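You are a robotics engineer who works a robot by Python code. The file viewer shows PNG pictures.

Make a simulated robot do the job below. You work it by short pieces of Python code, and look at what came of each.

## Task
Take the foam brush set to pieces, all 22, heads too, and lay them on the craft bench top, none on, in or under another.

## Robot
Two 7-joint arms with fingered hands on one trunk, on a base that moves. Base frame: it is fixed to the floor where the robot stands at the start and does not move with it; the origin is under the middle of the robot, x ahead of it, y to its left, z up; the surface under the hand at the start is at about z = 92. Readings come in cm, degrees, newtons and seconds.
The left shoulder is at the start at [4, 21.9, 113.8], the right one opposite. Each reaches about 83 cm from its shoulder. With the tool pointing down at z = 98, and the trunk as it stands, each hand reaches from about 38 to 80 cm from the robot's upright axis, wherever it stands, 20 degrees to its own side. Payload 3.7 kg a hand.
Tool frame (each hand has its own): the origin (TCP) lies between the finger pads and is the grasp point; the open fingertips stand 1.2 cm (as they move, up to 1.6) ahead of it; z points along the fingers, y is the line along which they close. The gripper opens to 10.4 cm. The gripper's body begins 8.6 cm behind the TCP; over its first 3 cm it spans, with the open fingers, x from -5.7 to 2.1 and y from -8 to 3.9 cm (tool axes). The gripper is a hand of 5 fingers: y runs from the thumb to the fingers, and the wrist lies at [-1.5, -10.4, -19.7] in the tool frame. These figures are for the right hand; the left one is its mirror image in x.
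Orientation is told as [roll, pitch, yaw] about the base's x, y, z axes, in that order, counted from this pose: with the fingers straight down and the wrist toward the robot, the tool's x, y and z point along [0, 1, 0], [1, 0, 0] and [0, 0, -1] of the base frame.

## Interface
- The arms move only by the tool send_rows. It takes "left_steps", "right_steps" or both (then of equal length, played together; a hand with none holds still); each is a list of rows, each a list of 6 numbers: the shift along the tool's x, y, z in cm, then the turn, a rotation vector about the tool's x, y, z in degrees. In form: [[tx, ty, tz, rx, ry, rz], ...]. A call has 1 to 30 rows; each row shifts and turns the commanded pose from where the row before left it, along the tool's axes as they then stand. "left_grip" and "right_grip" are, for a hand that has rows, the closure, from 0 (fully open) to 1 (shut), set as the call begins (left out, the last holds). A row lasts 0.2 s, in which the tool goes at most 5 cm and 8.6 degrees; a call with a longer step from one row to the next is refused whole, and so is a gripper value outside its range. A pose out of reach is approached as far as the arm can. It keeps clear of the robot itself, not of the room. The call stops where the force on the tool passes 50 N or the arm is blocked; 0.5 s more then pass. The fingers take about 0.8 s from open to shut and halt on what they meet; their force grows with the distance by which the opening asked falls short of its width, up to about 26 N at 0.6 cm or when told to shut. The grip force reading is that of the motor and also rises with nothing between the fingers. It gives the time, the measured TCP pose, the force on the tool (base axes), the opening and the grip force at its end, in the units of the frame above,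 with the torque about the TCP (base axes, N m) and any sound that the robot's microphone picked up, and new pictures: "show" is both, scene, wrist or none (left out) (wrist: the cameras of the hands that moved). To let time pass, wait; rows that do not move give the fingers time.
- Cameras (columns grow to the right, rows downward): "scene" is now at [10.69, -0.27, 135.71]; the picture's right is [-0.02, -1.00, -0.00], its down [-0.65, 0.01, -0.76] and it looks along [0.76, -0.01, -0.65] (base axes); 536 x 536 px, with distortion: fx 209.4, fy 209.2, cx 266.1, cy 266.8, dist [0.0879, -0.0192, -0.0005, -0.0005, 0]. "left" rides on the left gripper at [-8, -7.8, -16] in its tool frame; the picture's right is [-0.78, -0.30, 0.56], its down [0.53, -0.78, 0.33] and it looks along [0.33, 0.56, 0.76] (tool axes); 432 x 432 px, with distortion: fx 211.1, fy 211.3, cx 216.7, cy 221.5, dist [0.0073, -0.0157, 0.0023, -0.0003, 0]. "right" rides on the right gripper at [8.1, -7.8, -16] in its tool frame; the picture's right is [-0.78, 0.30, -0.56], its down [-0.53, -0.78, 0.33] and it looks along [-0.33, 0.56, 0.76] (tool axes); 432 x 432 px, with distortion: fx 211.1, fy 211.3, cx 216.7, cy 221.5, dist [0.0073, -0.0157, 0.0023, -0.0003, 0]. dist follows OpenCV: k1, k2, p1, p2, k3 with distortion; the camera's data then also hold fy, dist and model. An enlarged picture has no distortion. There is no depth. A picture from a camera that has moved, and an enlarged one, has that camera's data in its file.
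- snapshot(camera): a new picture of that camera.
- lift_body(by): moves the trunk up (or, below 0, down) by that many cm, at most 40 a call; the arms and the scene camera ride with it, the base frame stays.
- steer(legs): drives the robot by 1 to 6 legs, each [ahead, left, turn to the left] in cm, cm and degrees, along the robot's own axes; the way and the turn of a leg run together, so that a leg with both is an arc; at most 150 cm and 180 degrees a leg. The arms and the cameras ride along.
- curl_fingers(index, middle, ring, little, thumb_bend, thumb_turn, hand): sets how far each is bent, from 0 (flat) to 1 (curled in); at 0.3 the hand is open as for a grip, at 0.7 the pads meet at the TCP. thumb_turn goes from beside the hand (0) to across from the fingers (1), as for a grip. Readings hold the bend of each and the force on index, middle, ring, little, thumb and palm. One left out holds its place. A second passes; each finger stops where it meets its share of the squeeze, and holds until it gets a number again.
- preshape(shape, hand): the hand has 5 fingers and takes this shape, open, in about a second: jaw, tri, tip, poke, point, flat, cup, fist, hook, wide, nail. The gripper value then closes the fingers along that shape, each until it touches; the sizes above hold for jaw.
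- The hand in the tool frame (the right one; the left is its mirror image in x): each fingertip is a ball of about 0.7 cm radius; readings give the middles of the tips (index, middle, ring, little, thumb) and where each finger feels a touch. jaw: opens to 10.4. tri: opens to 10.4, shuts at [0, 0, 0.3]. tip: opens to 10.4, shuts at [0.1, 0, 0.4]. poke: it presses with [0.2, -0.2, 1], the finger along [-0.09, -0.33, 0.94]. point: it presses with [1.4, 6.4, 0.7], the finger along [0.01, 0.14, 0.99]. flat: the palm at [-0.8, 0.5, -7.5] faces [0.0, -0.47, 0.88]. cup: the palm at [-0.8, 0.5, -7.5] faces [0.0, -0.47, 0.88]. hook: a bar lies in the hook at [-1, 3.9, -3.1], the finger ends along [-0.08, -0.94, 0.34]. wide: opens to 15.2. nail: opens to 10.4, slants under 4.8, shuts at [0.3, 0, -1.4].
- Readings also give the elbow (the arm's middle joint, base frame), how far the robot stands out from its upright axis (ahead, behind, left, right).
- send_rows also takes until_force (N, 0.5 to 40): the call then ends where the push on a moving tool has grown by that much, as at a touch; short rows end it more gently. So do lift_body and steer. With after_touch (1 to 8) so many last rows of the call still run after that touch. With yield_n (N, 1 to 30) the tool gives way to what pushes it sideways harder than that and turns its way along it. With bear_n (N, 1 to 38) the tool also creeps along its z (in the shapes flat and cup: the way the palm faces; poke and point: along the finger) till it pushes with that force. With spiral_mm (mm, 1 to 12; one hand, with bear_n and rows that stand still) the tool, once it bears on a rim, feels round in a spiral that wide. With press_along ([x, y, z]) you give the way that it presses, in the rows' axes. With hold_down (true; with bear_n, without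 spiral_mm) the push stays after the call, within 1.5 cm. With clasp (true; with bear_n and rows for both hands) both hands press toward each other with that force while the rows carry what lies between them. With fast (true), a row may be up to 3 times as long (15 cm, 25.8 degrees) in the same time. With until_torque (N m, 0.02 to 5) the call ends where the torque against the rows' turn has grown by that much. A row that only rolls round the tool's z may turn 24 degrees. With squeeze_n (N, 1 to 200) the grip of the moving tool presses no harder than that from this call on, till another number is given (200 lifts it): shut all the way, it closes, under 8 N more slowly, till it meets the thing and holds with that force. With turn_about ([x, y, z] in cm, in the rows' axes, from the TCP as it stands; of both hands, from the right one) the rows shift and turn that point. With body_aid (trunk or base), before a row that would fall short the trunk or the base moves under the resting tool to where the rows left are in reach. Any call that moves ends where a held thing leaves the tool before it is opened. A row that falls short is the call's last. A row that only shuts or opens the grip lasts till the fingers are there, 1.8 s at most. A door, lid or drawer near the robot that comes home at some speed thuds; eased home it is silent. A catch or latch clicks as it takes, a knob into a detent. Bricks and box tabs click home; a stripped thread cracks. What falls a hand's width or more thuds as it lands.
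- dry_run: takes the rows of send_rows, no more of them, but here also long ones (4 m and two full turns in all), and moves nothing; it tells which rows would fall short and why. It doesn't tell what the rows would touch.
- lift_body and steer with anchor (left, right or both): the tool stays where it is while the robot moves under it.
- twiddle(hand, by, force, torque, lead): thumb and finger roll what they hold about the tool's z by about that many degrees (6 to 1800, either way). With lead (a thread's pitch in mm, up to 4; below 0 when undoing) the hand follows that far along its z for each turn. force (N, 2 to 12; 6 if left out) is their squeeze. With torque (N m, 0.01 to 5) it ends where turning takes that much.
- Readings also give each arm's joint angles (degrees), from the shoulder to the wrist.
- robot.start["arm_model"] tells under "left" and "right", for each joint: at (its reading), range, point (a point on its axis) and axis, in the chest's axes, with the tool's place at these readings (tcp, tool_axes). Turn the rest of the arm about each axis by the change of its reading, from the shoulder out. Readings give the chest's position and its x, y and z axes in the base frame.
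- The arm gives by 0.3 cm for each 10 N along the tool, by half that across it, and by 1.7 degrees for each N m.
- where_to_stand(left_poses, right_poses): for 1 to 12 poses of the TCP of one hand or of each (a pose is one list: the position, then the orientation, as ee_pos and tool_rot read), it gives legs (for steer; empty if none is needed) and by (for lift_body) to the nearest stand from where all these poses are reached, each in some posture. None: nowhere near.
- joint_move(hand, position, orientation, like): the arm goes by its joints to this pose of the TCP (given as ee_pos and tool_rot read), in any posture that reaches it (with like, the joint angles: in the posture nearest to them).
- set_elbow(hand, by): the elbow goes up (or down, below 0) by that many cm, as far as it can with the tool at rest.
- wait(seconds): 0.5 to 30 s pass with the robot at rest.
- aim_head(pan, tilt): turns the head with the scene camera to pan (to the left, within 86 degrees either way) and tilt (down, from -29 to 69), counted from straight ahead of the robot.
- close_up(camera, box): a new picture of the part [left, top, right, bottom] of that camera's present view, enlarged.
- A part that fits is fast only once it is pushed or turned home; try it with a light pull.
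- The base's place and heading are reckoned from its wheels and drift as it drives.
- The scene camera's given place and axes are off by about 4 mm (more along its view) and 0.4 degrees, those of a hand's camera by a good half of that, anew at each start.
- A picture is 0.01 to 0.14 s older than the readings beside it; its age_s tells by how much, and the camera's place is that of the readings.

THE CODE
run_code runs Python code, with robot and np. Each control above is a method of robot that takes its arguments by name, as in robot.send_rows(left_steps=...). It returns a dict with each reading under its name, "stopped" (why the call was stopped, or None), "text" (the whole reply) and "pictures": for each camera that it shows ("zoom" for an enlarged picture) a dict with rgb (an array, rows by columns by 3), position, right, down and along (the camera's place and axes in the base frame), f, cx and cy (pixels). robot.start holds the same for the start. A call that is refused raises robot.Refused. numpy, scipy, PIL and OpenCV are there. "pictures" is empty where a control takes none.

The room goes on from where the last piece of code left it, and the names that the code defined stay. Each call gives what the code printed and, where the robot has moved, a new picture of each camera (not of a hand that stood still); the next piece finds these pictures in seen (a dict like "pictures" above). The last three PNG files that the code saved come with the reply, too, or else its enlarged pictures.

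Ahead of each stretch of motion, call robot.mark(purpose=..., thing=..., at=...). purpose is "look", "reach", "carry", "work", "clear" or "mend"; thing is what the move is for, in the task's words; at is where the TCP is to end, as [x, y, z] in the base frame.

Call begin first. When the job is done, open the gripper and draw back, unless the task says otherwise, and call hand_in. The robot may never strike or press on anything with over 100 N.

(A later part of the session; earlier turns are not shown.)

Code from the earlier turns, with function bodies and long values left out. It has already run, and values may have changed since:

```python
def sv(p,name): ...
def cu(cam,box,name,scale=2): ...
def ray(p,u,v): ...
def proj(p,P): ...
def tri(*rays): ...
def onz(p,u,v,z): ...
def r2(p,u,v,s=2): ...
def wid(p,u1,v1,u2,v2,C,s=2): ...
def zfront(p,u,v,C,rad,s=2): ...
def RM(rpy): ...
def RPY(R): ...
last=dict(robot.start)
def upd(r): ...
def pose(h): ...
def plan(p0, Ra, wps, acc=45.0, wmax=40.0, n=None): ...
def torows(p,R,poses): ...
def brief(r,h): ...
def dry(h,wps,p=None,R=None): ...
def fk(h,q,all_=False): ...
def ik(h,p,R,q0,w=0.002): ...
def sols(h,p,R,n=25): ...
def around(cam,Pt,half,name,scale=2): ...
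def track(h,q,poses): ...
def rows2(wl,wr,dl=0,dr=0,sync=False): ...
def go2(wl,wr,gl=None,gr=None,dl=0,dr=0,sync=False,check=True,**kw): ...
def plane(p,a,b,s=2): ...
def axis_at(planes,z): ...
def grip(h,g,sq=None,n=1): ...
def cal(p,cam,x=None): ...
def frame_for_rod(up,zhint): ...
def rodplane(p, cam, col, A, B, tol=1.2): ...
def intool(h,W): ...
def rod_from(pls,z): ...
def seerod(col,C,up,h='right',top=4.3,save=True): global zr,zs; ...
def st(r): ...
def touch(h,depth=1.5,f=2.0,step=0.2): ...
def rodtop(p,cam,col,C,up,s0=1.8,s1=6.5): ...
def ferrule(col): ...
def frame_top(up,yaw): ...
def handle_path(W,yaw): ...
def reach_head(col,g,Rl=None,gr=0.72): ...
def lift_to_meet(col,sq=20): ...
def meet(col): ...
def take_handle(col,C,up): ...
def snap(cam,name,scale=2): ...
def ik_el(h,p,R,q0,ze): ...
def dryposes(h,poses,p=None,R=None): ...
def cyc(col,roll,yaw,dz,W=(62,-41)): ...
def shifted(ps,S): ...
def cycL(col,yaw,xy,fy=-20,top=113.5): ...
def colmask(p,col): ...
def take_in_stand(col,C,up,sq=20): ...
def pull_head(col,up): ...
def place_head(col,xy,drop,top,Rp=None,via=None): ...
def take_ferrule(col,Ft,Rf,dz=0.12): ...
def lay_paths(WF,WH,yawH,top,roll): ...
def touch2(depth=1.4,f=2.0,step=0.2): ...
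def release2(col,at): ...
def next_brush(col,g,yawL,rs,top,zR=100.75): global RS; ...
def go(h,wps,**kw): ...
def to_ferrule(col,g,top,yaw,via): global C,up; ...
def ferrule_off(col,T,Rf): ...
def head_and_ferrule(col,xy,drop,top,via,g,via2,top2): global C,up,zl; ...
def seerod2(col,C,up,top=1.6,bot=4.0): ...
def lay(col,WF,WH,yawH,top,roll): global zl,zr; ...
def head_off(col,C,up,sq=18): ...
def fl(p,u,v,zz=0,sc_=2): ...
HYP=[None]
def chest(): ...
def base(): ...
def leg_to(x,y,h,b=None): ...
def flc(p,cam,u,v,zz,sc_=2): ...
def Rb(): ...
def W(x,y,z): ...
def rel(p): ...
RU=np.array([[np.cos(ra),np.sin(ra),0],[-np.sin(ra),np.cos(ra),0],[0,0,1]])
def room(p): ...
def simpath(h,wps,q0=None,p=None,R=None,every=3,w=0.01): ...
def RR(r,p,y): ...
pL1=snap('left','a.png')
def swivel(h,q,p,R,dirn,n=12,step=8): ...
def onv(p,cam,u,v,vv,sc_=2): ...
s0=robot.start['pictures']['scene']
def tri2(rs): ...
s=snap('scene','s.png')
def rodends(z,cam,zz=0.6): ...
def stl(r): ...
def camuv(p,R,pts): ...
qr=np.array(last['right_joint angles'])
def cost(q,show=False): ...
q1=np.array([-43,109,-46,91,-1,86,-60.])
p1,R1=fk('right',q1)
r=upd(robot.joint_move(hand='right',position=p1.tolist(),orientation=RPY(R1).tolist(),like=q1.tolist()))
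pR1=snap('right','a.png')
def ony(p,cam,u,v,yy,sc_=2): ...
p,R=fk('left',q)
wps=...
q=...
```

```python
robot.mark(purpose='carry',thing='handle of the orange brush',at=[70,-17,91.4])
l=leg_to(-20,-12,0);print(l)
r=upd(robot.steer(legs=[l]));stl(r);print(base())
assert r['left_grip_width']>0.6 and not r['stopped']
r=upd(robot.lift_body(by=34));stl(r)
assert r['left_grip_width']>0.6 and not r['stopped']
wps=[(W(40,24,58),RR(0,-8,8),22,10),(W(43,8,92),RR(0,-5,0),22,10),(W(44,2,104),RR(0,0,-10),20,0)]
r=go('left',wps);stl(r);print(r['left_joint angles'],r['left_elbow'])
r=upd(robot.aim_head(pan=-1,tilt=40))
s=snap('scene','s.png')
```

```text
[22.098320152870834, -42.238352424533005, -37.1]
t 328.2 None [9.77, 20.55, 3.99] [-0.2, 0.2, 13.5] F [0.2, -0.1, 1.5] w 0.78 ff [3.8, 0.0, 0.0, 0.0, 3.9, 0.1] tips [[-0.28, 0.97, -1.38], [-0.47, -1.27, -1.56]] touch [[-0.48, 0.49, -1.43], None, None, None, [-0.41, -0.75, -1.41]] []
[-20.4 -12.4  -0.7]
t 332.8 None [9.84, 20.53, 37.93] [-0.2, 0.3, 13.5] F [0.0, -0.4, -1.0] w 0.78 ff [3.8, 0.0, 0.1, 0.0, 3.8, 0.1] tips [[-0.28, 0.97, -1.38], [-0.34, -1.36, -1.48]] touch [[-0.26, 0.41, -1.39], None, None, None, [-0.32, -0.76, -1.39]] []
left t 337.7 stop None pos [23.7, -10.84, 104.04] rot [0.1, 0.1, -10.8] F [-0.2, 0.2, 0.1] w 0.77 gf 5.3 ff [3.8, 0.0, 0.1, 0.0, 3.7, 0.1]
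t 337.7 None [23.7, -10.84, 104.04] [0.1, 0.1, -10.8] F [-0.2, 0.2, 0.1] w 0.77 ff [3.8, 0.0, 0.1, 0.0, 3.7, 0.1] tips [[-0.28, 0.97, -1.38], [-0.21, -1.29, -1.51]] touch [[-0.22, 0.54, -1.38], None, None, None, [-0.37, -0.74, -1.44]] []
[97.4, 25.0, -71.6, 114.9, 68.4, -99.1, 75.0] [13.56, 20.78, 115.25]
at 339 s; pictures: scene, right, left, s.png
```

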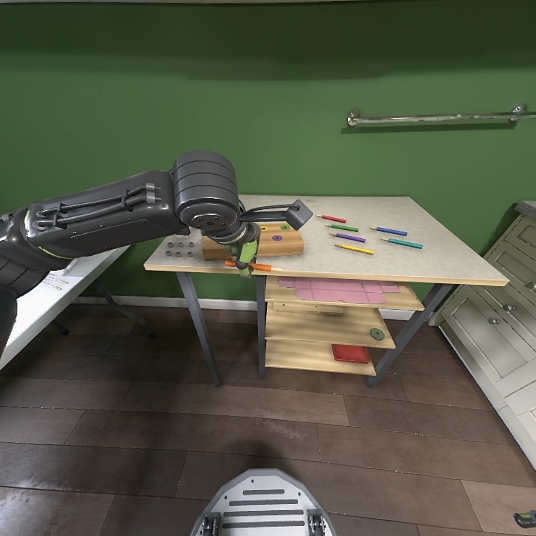

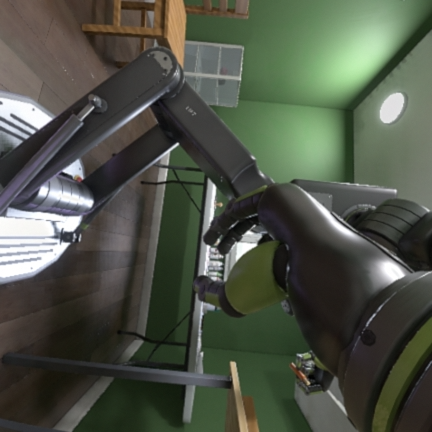

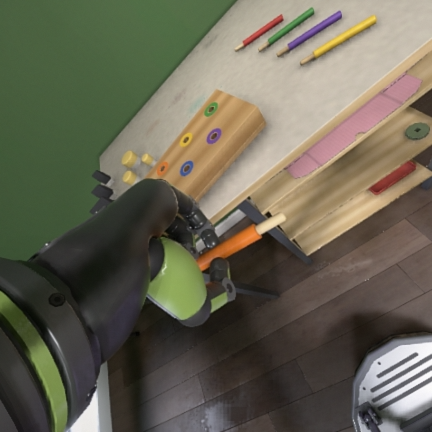

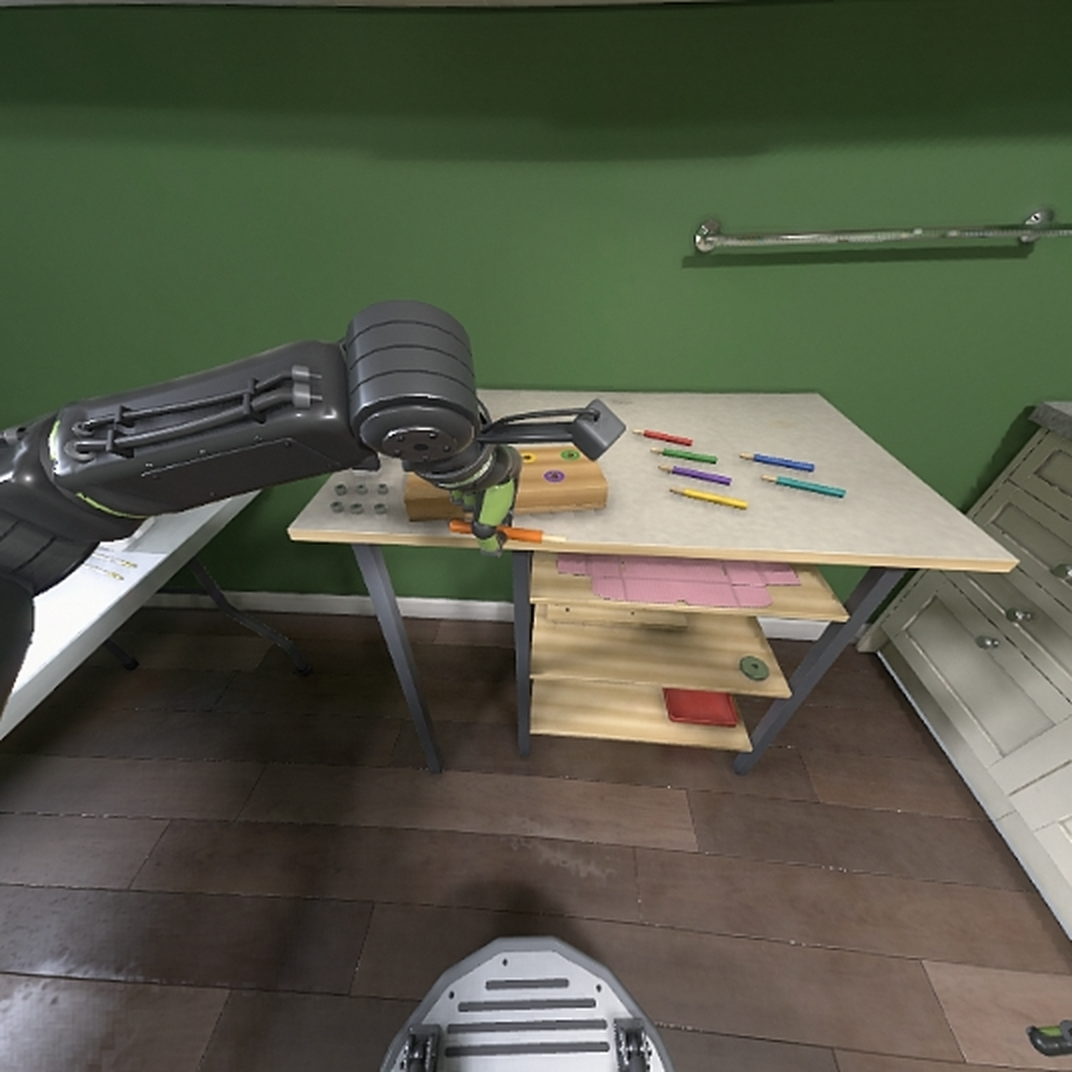

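```python
print('bench corner',fl(s,288,529,92.2).round(1),'stand',fl(s,405,521,92.2).round(1),fl(s,603,507,92.2).round(1))
pR2=snap('right','c.png');zR2=cu('right',[100,260,230,390],'b.png')
l=leg_to(6,-14,0);r=upd(robot.steer(legs=[l]));stl(r);print(base())
assert r['left_grip_width']>0.6 and not r['stopped']
WH=np.array([70,-18,91.4])
wps=[(WH+[-3,1,11],RM([0,0,-22]),18,5),(WH+[0,0,1.3],RM([0,0,-25]),12,0)]
r=go('left',wps);stl(r);print(r['left_joint angles'],r['left_elbow'])
zl=around('left',WH,130,'a.png')
```

```text
bench corner [41.2 21.7 92.2] stand [42.6  5.1 92.2] [ 45.2 -26.1  92.2]
t 341.4 None [50.37, -11.9, 104.05] [0.0, 0.1, -10.1] F [-0.2, -0.2, -0.3] w 0.77 ff [3.9, 0.0, 0.1, 0.1, 3.6, 0.0] tips [[-0.28, 0.97, -1.38], [-0.21, -1.29, -1.51]] touch [[-0.31, 0.49, -1.44], None, None, None, [-0.26, -0.72, -1.37]] []
[  6.6  -13.91  -0.2 ]
left t 344.9 stop None pos [69.94, -18.2, 92.53] rot [0.0, -0.1, -24.8] F [0.4, 0.7, -0.1] w 0.77 gf 5.8 ff [3.7, 0.0, 0.1, 0.0, 3.7, 0.0]
t 344.9 None [69.94, -18.2, 92.53] [0.0, -0.1, -24.8] F [0.4, 0.7, -0.1] w 0.77 ff [3.7, 0.0, 0.1, 0.0, 3.7, 0.0] tips [[-0.28, 0.97, -1.38], [-0.21, -1.29, -1.51]] touch [[-0.35, 0.53, -1.42], None, None, None, [-0.29, -0.71, -1.41]] []
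[85.4, 7.9, -77.1, 63.4, 61.4, -66.6, 32.2] [42.03, 10.38, 108.04]
at 345 s; pictures: scene, right, left, c.png, b.png, a.png
```

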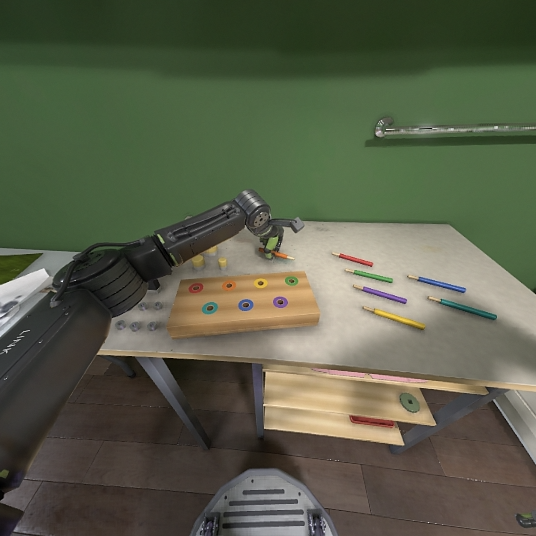

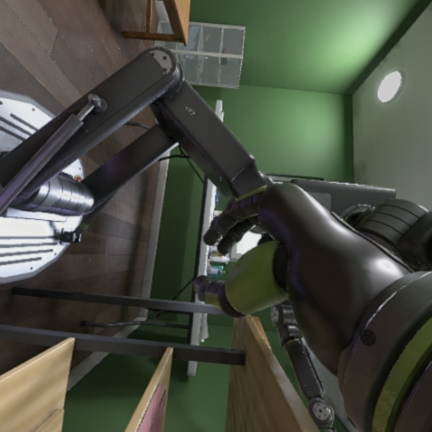

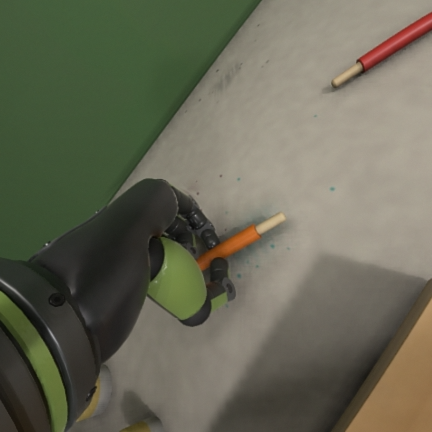

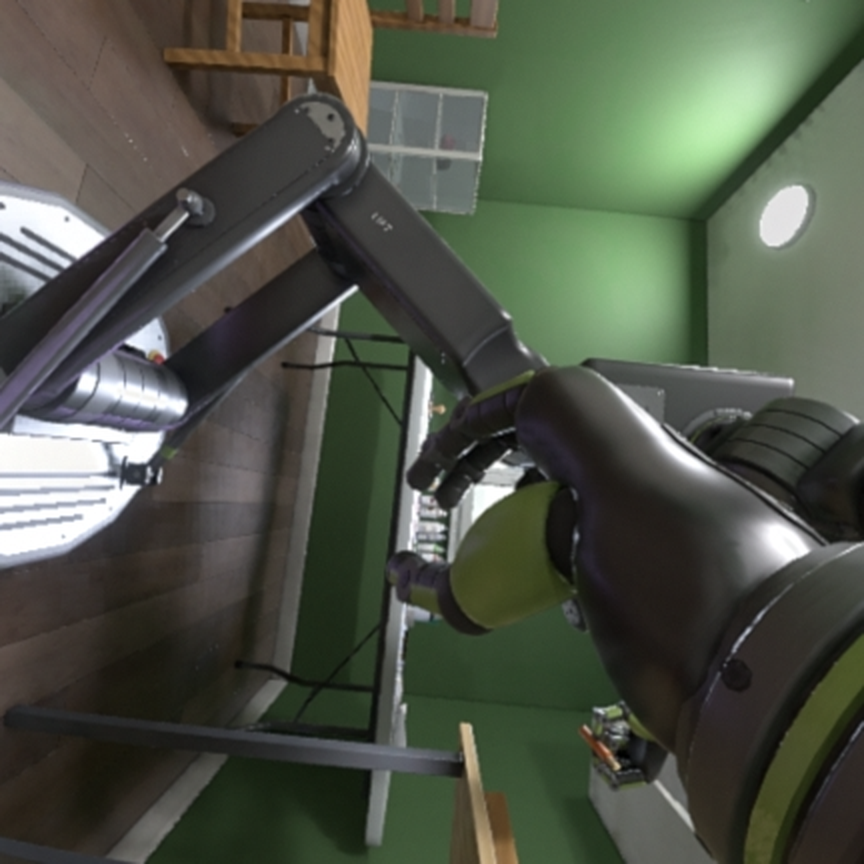

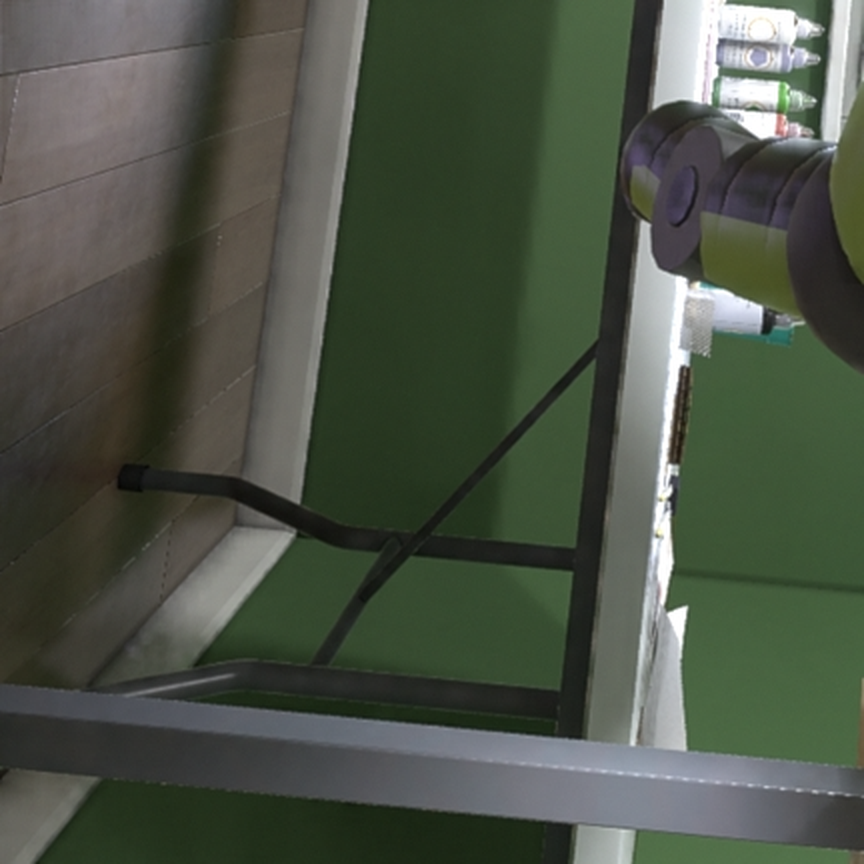

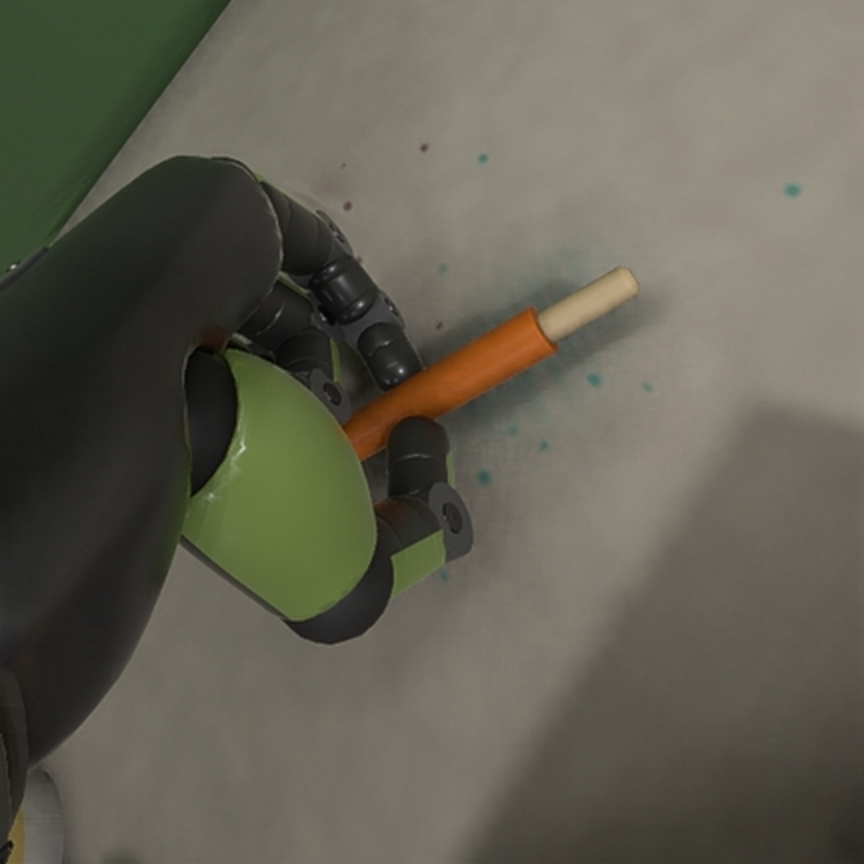

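```python
r=touch('left',2.2);stl(r)
if r['stopped']:
    robot.mark(purpose='clear',thing='handle of the orange brush',at=[52,-10,105])
    r=upd(robot.send_rows(left_steps=[[0,0,-0.05,0,0,0]],left_grip=0.74));stl(r)
    zl=around('left',WH,130,'a.png')
    p,R=pose('left')
    r=go('left',[(p+[0,0,3],None,6,1),(p+[-2,1,10],None,16,4),(np.array([50,-8,105.]),RM([0,0,-10]),22,0)])
s=snap('scene','s.png')
```

```text
left t 347.2 stop stopped in row 9 (left hand): the force on the tool changed by as much as was asked; the commanded pose now lies on the row's line, as far along as the tool got pos [69.86, -18.06, 91.36] rot [0.0, -0.1, -24.8] F [0.1, 0.4, 2.0] w 0.81 gf 4.4 ff [4.8, 0.0, 0.0, 0.0, 4.7, 0.0]
t 347.2 stopped in row 9 (left hand): the force on the tool changed by as much as was asked; the commanded pose now lies on the row's line, as far along as the tool got [69.86, -18.06, 91.36] [0.0, -0.1, -24.8] F [0.1, 0.4, 2.0] w 0.81 ff [4.8, 0.0, 0.0, 0.0, 4.7, 0.0] tips [[-0.35, 0.96, -1.36], [-0.36, -1.31, -1.47]] touch [[-0.39, 0.58, -1.37], None, None, None, [-0.32, -0.75, -1.47]] []
t 348.6 None [69.87, -18.05, 91.4] [0.0, -0.1, -24.8] F [0.7, -0.4, 2.0] w 3.13 ff [1.6, 0.0, 0.1, 0.0, 0.1, 0.1] tips [[-0.23, 2.23, -1.39], [-0.18, -2.21, -1.46]] touch [[-0.57, 1.92, -0.69], None, None, None, None] []
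left t 351.6 stop None pos [49.92, -7.82, 105.03] rot [0.1, 0.2, -10.2] F [-0.4, 0.1, 0.6] w 2.8 gf 0.1 ff [0.0, 0.0, 0.0, 0.0, 0.0, 0.0]
at 352 s; pictures: scene, left, a.png, s.png
```

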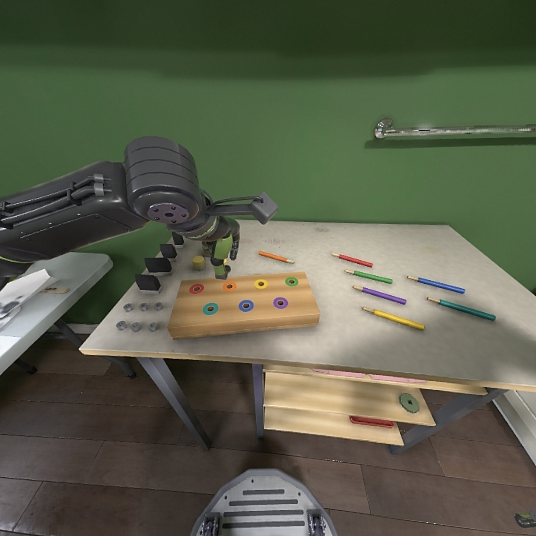

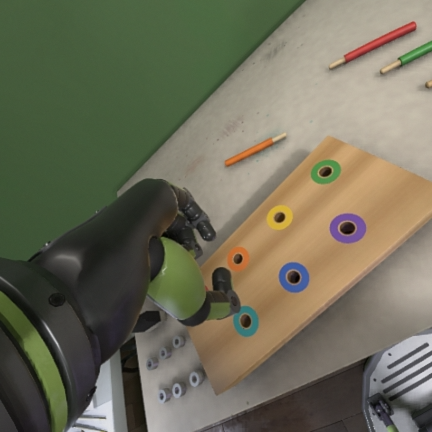

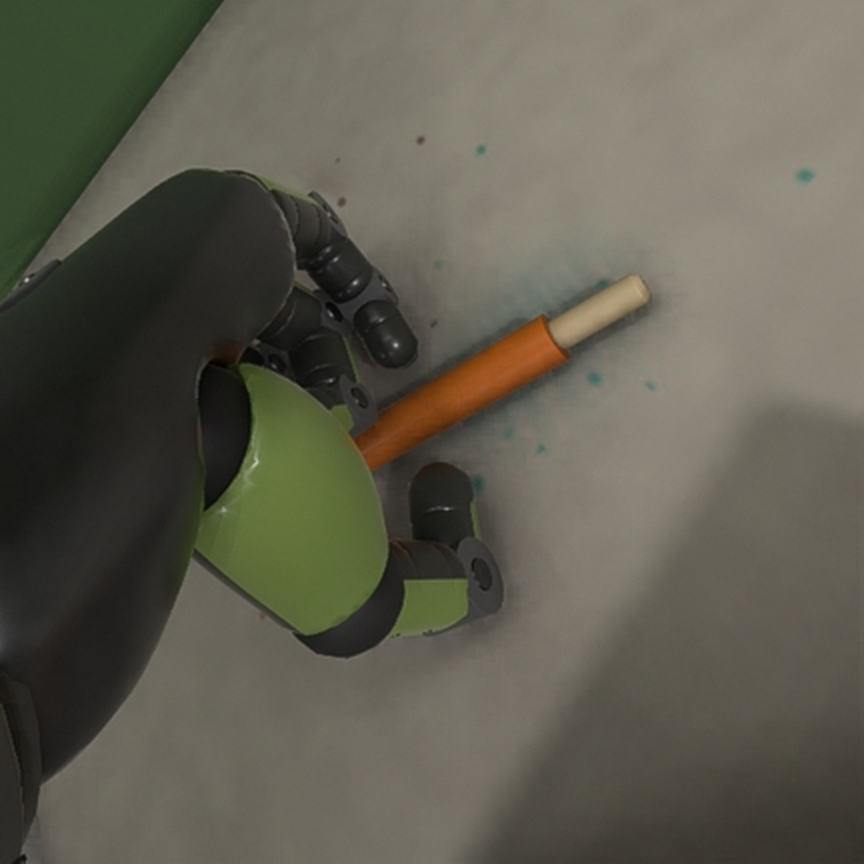

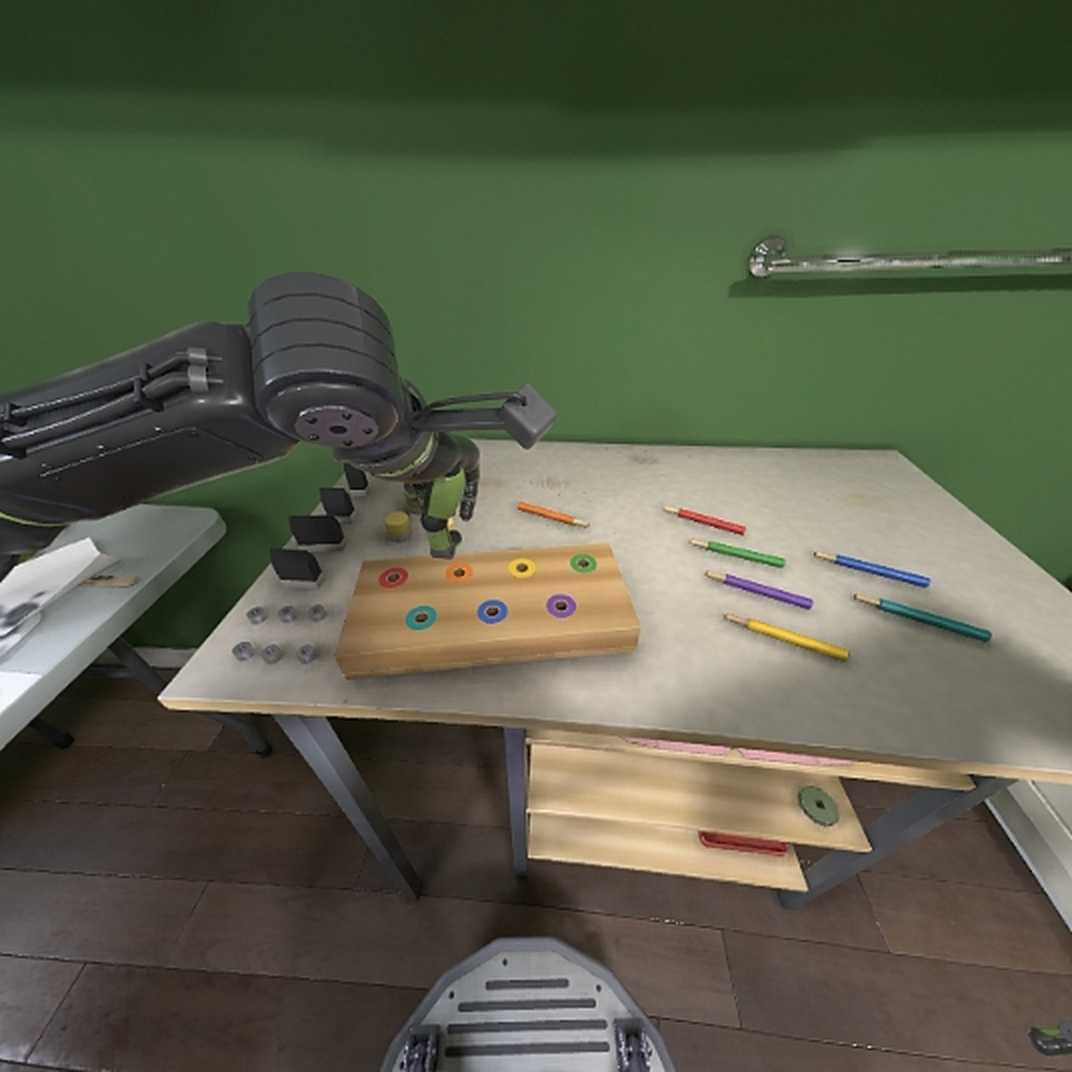

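```python
x,e=tri2([r2(cal(zR2,'right'),362,597),r2(cal(pL1,'left'),378,158)]);print('brace foot',room(x).round(1),e)
for vv in (96,99,102): print(vv,onv(zR2,'right',362,597,vv).round(1),onv(zR2,'right',598,345,vv).round(1))
print('bench corner',room(fl(s,158,699,92.2)).round(1),'leg',room(fl(s,408,901,0)).round(1),room(fl(s,420,899,0)).round(1),'foot',room(fl(s,264,753,0)).round(1))
print('table edge',[room(fl(s,u,v,74.1)).round(1) for u,v in [(0,712),(100,620),(195,535)]])
def B(u,v,z=0): return RU.T@np.array([u,v,z],float)
def RH(r,p,y): return RM([r,p,y-5.2])
c=B(38,49);HYP[0]=(c[0],c[1],-95.2,76.4)
for T in [B(88,51.2,1.3),B(83,51.2,1.3),B(88,51.2,-0.8),B(84,48,14)]:
    S=sols('left',T,RH(0,0,0),16);S=sorted(S,key=lambda q:q[2]);print(room(T).round(1))
    for q in S[::2]:
        pts=fk('left',q,True)[2];print('   ',q.round(0),room(pts[3]).round(0))
HYP[0]=None
```

```text
brace foot [ 72.7 102.2  40.1] [0.73, 0.73]
96 [69.8 96.  40.8] [40.6 96.  64.2]
99 [71.1 99.  40.1] [41.4 99.  64. ]
102 [ 72.5 102.   39.5] [ 42.2 102.   63.7]
bench corner [39.  25.6 92.2] leg [40.5 18.3  0. ] [41.  15.6  0. ] foot [70.5 70.5  0. ]
table edge [array([45.5, 62. , 74.1]), array([61.2, 62.2, 74.1]), array([83.1, 62.1, 74.1])]
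[88.  51.2  1.3]
    [   9.   30. -145.   40. -164.   40.   38.] [75. 42. 48.]
    [-28.  22. -11.  40. -46. -29. 154.] [72. 57. 49.]
    [ -14.   -1.   73.   40.  156.    0. -134.] [61. 52. 45.]
    [-13.  -1.  76.  40.  73.  -1. -55.] [61. 52. 45.]
    [  4.   2. 125.  40.  64. -19. -93.] [63. 44. 45.]
[83.  51.2  1.3]
    [  12.   27. -147.   48.   20.  -48. -143.] [73. 41. 48.]
    [  10.   29. -140.   48. -164.   49.   34.] [74. 42. 48.]
    [  10.   29. -140.   48. -164.   49.   34.] [74. 42. 48.]
    [-22.  31. -51.  48. -26. -46. 172.] [75. 55. 50.]
    [-22.  31. -51.  48. -26. -46. 172.] [75. 55. 50.]
    [-30.  22. -19.  48. 138.  39. -24.] [71. 58. 50.]
    [ 170.  144.   95.   48.  -11.  -50. -172.] [77. 50. 50.]
[88.  51.2 -0.8]
    [   2.   23. -147.   23. -155.   31.   34.] [71. 46. 47.]
    [   2.   23. -147.   23. -155.   31.   34.] [71. 46. 47.]
    [  -0.   25. -130.   23.   14.  -32. -152.] [72. 47. 47.]
    [ -11.   27.  -72.   23.  -22.  -32. -172.] [73. 50. 48.]
    [-19.  17.   2.  23. -75. -21. 167.] [69. 53. 47.]
    [   2.   11.  147.   23. -106.   21.   53.] [67. 46. 45.]
[84. 48. 14.]
    [  32.   50. -147.   93.    8.  -68. -147.] [83. 35. 57.]
    [  17.   58. -122.   93.    1.  -69. -161.] [86. 41. 59.]
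    [-28.  58. -58.  93. -11. -67. 172.] [86. 53. 60.]
    [-45.  -4.  30.  93. -26. -39.  86.] [59. 66. 53.]
    [ 12. -23. 115.  93.  22. -34. -38.] [49. 40. 47.]
at 352 s; pictures: none, as the robot has not moved
```

```python
robot.mark(purpose='mend',thing='ferrule of the orange brush on the floor by the skirting',at=[98.1,42.7,1.2])
c=B(-26,8);l=leg_to(c[0],c[1],-90.2);print(l)
r=upd(robot.steer(legs=[l]));print(r['stopped'],base(),room(np.r_[base()[:2],0]))
cz=last['chest position'][2]
# pose of the hand for the way in, as it will stand with the trunk down
c=B(38,49.5);HYP[0]=(c[0],c[1],-90.2,76.4)
q=np.array([-25,8,25,42,-50,-15,115.])
for T,yw in [(B(82,49,7),10),(B(88,50,1.3),10),(B(83,49,1.3),10),(B(88,50,-0.8),10)]:
    q,e=ik('left',T,RH(0,0,yw),q,w=.01);pts=fk('left',q,True)[2];print(q.round(0),round(e,2),room(pts[3]).round(0),room(pts[5]).round(0))
    if T[2]==7:qin=q.copy()
HYP[0]=None
q0=np.array(last['left_joint angles']);p0=fk('left',q0)[0];p1,R1=fk('left',qin);print(q0,rel(p1),RPY(R1))
for t in np.linspace(0,1,9):
    p,R,pts=fk('left',q0+(qin-q0)*t,True);d=p-p0;e=(p1-p0)/np.linalg.norm(p1-p0)
    print(room(p).round(0),room(pts[5]).round(0),room(pts[3]).round(0),rel(p).round(0),np.linalg.norm(d-(d@e)*e).round(0))
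```

```text
[-43.97034326850976, -6.078889071089503, -90.0]
None [-25.16  10.08 -91.1 ] [-25.97   7.76   0.  ]
[-33.  -2.  25.  74. -39. -39. 104.] 0.03 [59. 63. 49.] [71. 49. 27.]
[-20.   9.  27.  44. -48. -26. 117.] 0.05 [65. 57. 47.] [77. 50. 21.]
[-23.   2.  26.  51. -52. -30. 119.] 0.01 [61. 58. 47.] [72. 49. 21.]
[-14.  12.  23.  30. -62. -22. 134.] 0.07 [67. 54. 46.] [77. 50. 19.]
[ 97.5  32.1 -69.1 118.2  71.3 -98.9  71.1] [ 4.42 43.56 41.22] [ 0.02 -0.16  3.68]
[-17. -35. 105.] [-14. -25. 125.] [ 13. -21. 115.] [ 43.   6. 105.] 0.0
[-21. -40. 104.] [-14. -29. 122.] [ 11. -22. 107.] [ 48.   1. 104.] 6.0
[-22. -46. 102.] [-11. -33. 117.] [  9. -21.  99.] [ 54.   0. 102.] 12.0
[-18. -52.  96.] [ -8. -36. 109.] [  7. -18.  92.] [60.  4. 96.] 19.0
[-11. -54.  85.] [ -5. -37.  99.] [  5. -12.  86.] [62. 11. 85.] 26.0
[ -2. -50.  71.] [ -1. -33.  87.] [ 2. -5. 81.] [59. 20. 71.] 31.0
[  6. -38.  57.] [  3. -25.  75.] [-0.  4. 79.] [48. 29. 57.] 29.0
[ 13. -18.  45.] [  6. -11.  65.] [-3. 13. 80.] [29. 37. 45.] 19.0
[18.  6. 41.] [ 7.  6. 61.] [-5. 21. 83.] [ 4. 44. 41.] 0.0
at 356 s; pictures: scene, right, left
```

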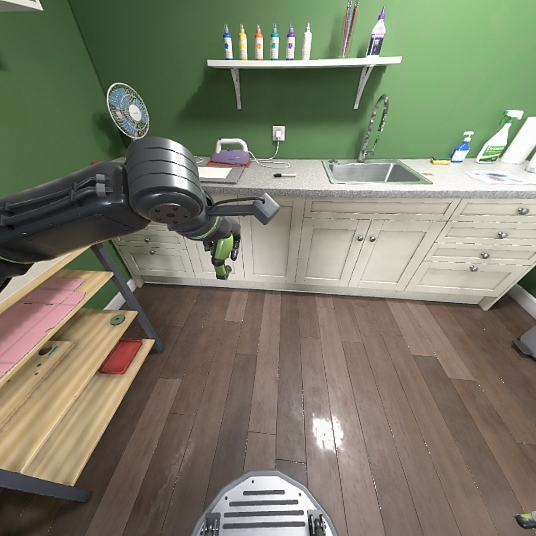

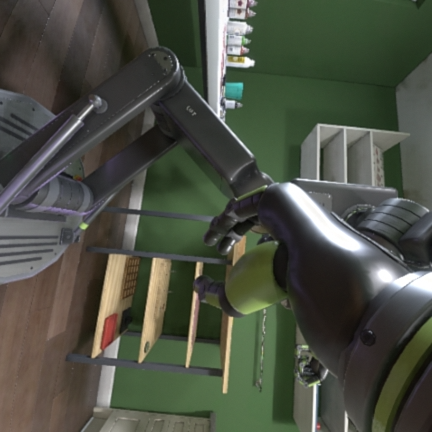

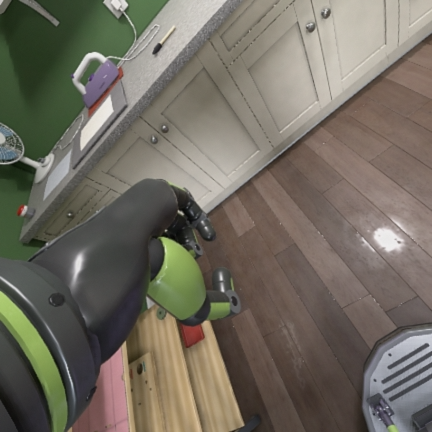

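```python
wps=[(W(40,22,66),RR(0,-5,15),28,0)]
qa=simpath('left',wps,every=20)
pa=fk('left',qa)[0]
for t in np.linspace(0,1,7):
    p,R,pts=fk('left',qa+(qin-qa)*t,True);d=p-pa;e=(p1-pa)/np.linalg.norm(p1-pa)
    print(rel(p).round(0),rel(pts[5]).round(0),rel(pts[3]).round(0),np.linalg.norm(d-(d@e)*e).round(0))
wps2=[(W(40,22,70),RR(0,-5,15),28,14),(p1,R1,28,0)]
qb=simpath('left',wps2,every=3)
d=dry('left',wps2)
```

```text
0 [ 96.  33. -70. 119.  70. -99.  72.] e 0.0 el v,z [-21. 114.] wr [-25. 124.] tcp [-35. 104.]
10 [ 51.  53. -99. 117.   3. -74. 106.] e 0.0 el v,z [-9. 97.] wr [-19.  85.] tcp [-31.  66.]
[40. 22. 66.] [28. 20. 85.] [20. 46. 97.] 0.0
[46. 15. 67.] [31. 16. 84.] [19. 42. 91.] 5.0
[50. 13. 67.] [33. 15. 83.] [15. 38. 86.] 6.0
[51. 18. 64.] [34. 18. 79.] [10. 34. 82.] 8.0
[45. 27. 56.] [31. 23. 73.] [ 3. 30. 80.] 12.0
[30. 37. 46.] [21. 29. 65.] [-4. 26. 80.] 11.0
[ 4. 44. 41.] [ 4. 33. 61.] [-12.  22.  83.] 0.0
0 [ 96.  33. -70. 120.  70. -99.  72.] e 0.0 el v,z [-21. 114.] wr [-25. 124.] tcp [-35. 104.]
3 [ 82.  44. -80. 132.  50. -94.  83.] e 0.01 el v,z [-17. 108.] wr [-22. 111.] tcp [-33.  92.]
6 [ 63.  55. -94. 132.  19. -84.  96.] e 0.01 el v,z [-11. 101.] wr [-19.  96.] tcp [-31.  77.]
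9 [  45.   57. -101.  124.   -1.  -84.  118.] e 0.01 el v,z [-6. 97.] wr [-13.  85.] tcp [-24.  66.]
12 [  28.   57. -102.  115.   -6.  -87.  145.] e 0.0 el v,z [-1. 94.] wr [-6. 76.] tcp [-14.  57.]
15 [  14.   54. -100.   97.   -2.  -79.  170.] e 0.0 el v,z [ 3. 91.] wr [ 1. 68.] tcp [-3. 48.]
18 [-12.  48. -70.  77.  -4. -65. 172.] e 0.01 el v,z [11. 88.] wr [ 6. 61.] tcp [ 6. 42.]
19 [-13.  47. -68.  74.  -4. -63. 172.] e 0.0 el v,z [11. 88.] wr [ 6. 61.] tcp [ 6. 41.]
20 1 every row is in reach
left fingertips at the last pose, as now bent (base frame): [[20.2, 4.9, 42.6], [17.7, 5.8, 45.9], [17.2, 7.4, 46.7], [17.0, 8.6, 47.4], [15.9, 4.6, 42.7]]
at 356 s; pictures: scene
```

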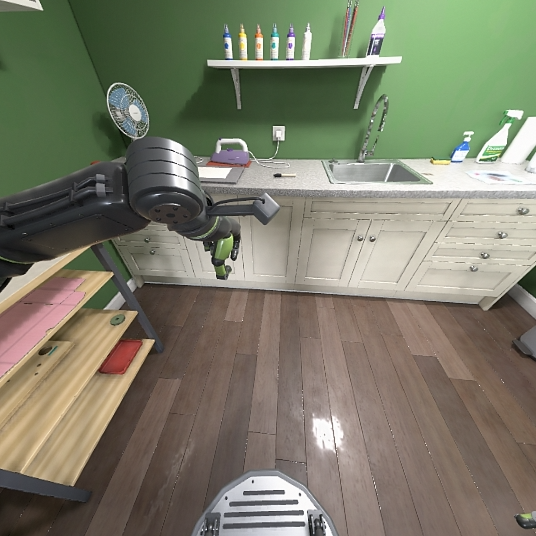

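```python
r=go('left',[(W(40,22,66),RR(0,-5,15),28,0)])
p1=W(4.5,45.5,cz-76.4+8);R1=RR(0,0,95)
q1,e=ik('left',p1,R1,qin,w=.01);print(q1.round(0),e)
r=upd(robot.joint_move(hand='left',position=p1.tolist(),orientation=RPY(R1).tolist(),like=q1.tolist()));brief(r,'left');print(r['left_joint angles'],rel(r['left_elbow']))
dn=r['trunk travel left (down, up)'][0];print(dn)
r=upd(robot.lift_body(by=max(dn+0.1,-40)));brief(r,'left');print(r['chest position'],r['stands out'],rel(r['left_elbow']))
r=upd(robot.preshape(shape='tri',hand='left'));print(r['left_fingertips'])
pR3=snap('right','b.png');pL3=snap('left','a.png')
```

```text
Traceback (most recent call last):
  File "code111", line 1, in <module>
    r=go('left',[(W(40,22,66),RR(0,-5,15),28,0)])
  File "code57", line 6, in go
    return _go(h,wps,**kw)
  File "code6", line 53, in go
    r=upd(robot.send_rows(**a));rows=rows[30:]
          ~~~~~~~~~~~~~~~^^^^^
Refused: row 4 steps farther than a row can; nothing moved
at 356 s; pictures: scene
```

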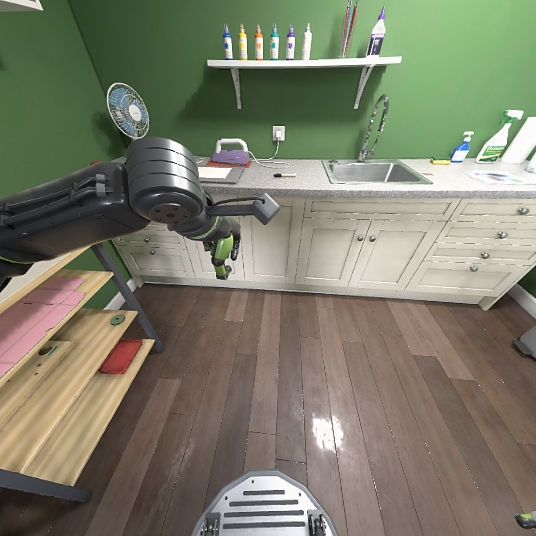

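```python
r=go('left',[(W(40,22,66),RR(0,-5,15),24,0)])
p1=W(4.5,45.5,cz-76.4+8);R1=RR(0,0,95)
q1,e=ik('left',p1,R1,qin,w=.01);print(q1.round(0),e)
r=upd(robot.joint_move(hand='left',position=p1.tolist(),orientation=RPY(R1).tolist(),like=q1.tolist()));brief(r,'left');print(r['left_joint angles'],rel(r['left_elbow']))
assert not r['stopped']
dn=r['trunk travel left (down, up)'][0];print(dn)
r=upd(robot.lift_body(by=max(dn+0.1,-40)));brief(r,'left');print(r['chest position'],r['stands out'],rel(r['left_elbow']))
pR3=snap('right','b.png');pL3=snap('left','a.png')
```

```text
left t 359.5 stop None pos [-4.02, -30.21, 65.96] rot [-0.1, -5.0, -76.0] F [-0.3, -0.1, -0.3] w 2.8 gf 0.1 ff [0.0, 0.0, 0.0, 0.0, 0.0, 0.0]
[-34.   1.  25.  76. -34. -40. 101.] 0.006406858588723345
left t 363.9 stop None pos [20.24, 4.59, 42.25] rot [0.1, -0.2, 3.8] F [0.0, -0.3, 0.2] w 2.8 gf 0.1 ff [0.0, 0.1, 0.0, 0.1, 0.0, 0.0]
[-34.6, 2.8, 22.4, 76.1, -33.6, -41.6, 103.6] [-12.58  23.83  83.67]
-34.3
left t 368.5 stop None pos [20.19, 4.76, 7.98] rot [0.1, -0.2, 3.8] F [0.0, -0.5, 0.2] w 2.8 gf 0.1 ff [0.0, 0.1, 0.0, 0.1, 0.0, 0.0]
[-25.49, 10.43, 76.42] [26.0, 48.0, 52.1, 65.8] [-12.8   23.93  49.  ]
at 368 s; pictures: scene, right, left, b.png, a.png
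```

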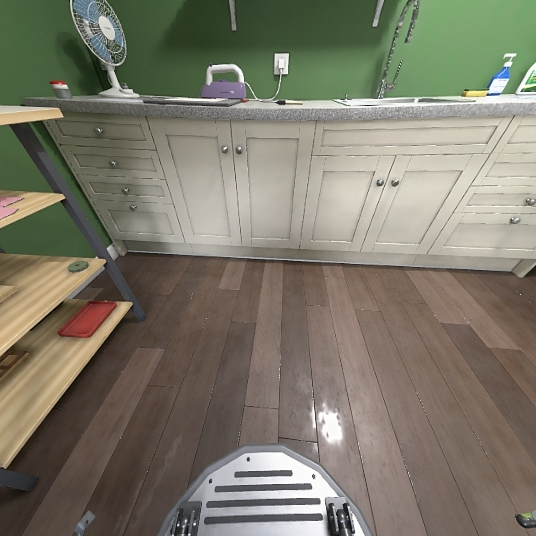

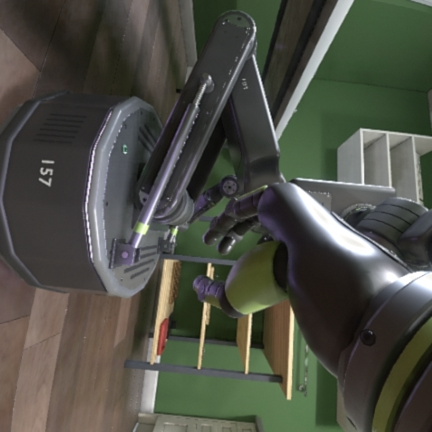

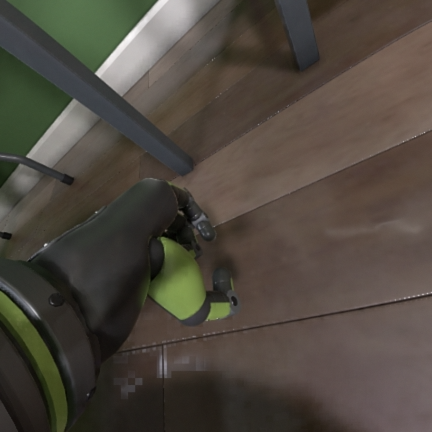

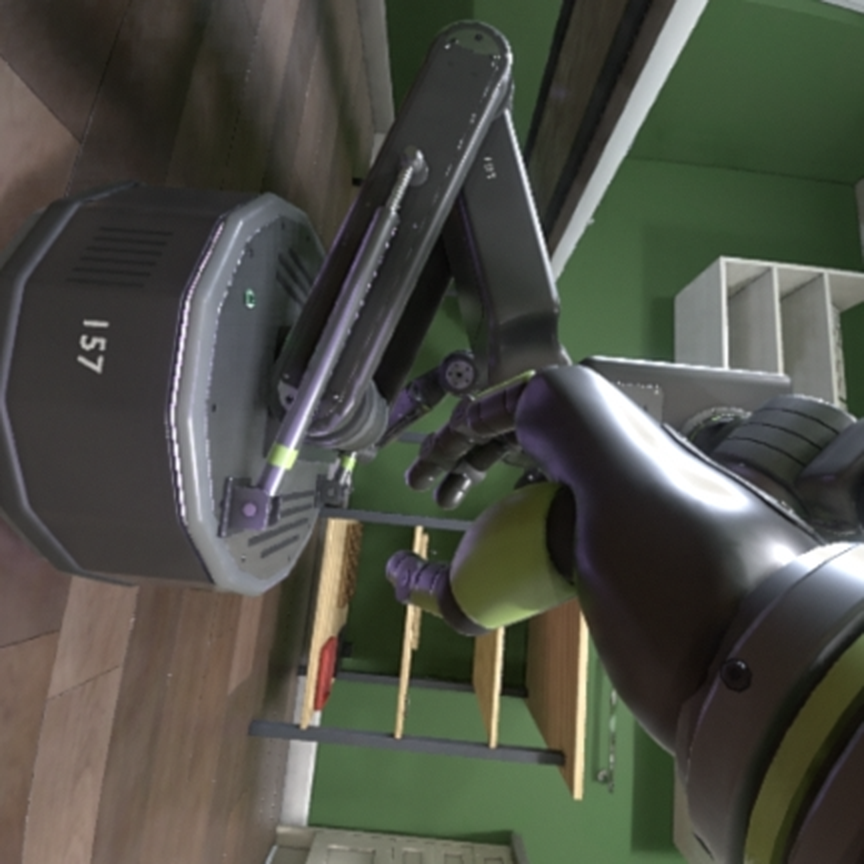

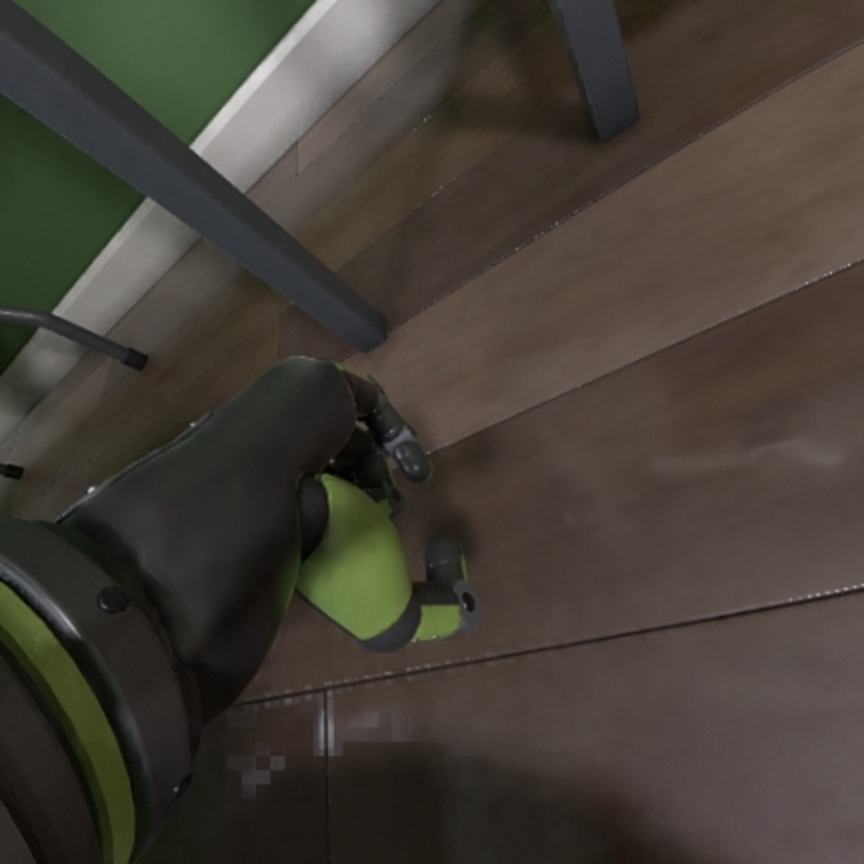

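```python
for n,(u,v) in dict(legL=(365,352),legR=(386,338),mid1=(602,141),mid2=(638,120),foot=(141,366)).items(): print(n,room(flc(pL3,'left',u,v,0 if n!='foot' else 0.5)).round(1))
for n,(u,v,zz) in dict(top1=(707,0,74.1),top2=(600,185,74.1),bot1=(680,0,69.8),bot2=(580,205,69.8)).items(): print(n,room(flc(pR3,'right',u,v,zz)).round(1))
c=B(-2,46.5);l=leg_to(c[0],c[1],-90.2);print(l)
r=upd(robot.steer(legs=[l]));print(r['stopped'],r['clock'],base(),room(np.r_[base()[:2],0]))
pR4=snap('right','b.png');pL4=snap('left','a.png');s=snap('scene','s.png')
```

```text
legL [42.4 16.2  0. ]
legR [42.4 13.5  0. ]
mid1 [47.7 -9.4  0. ]
mid2 [ 47.2 -12.1   0. ]
foot [73.3 67.6  0.5]
top1 [-41.7  62.4  74.1]
top2 [-5.3 64.9 74.1]
bot1 [-43.   59.9  69.8]
bot2 [-6.3 59.1 69.8]
[-36.72844984331652, 26.958000229326842, 0.8999999999999915]
None 371.5 [  1.44  46.7  -90.  ] [-2.8  46.64  0.  ]
at 371 s; pictures: scene, right, left, b.png, a.png, s.png
```

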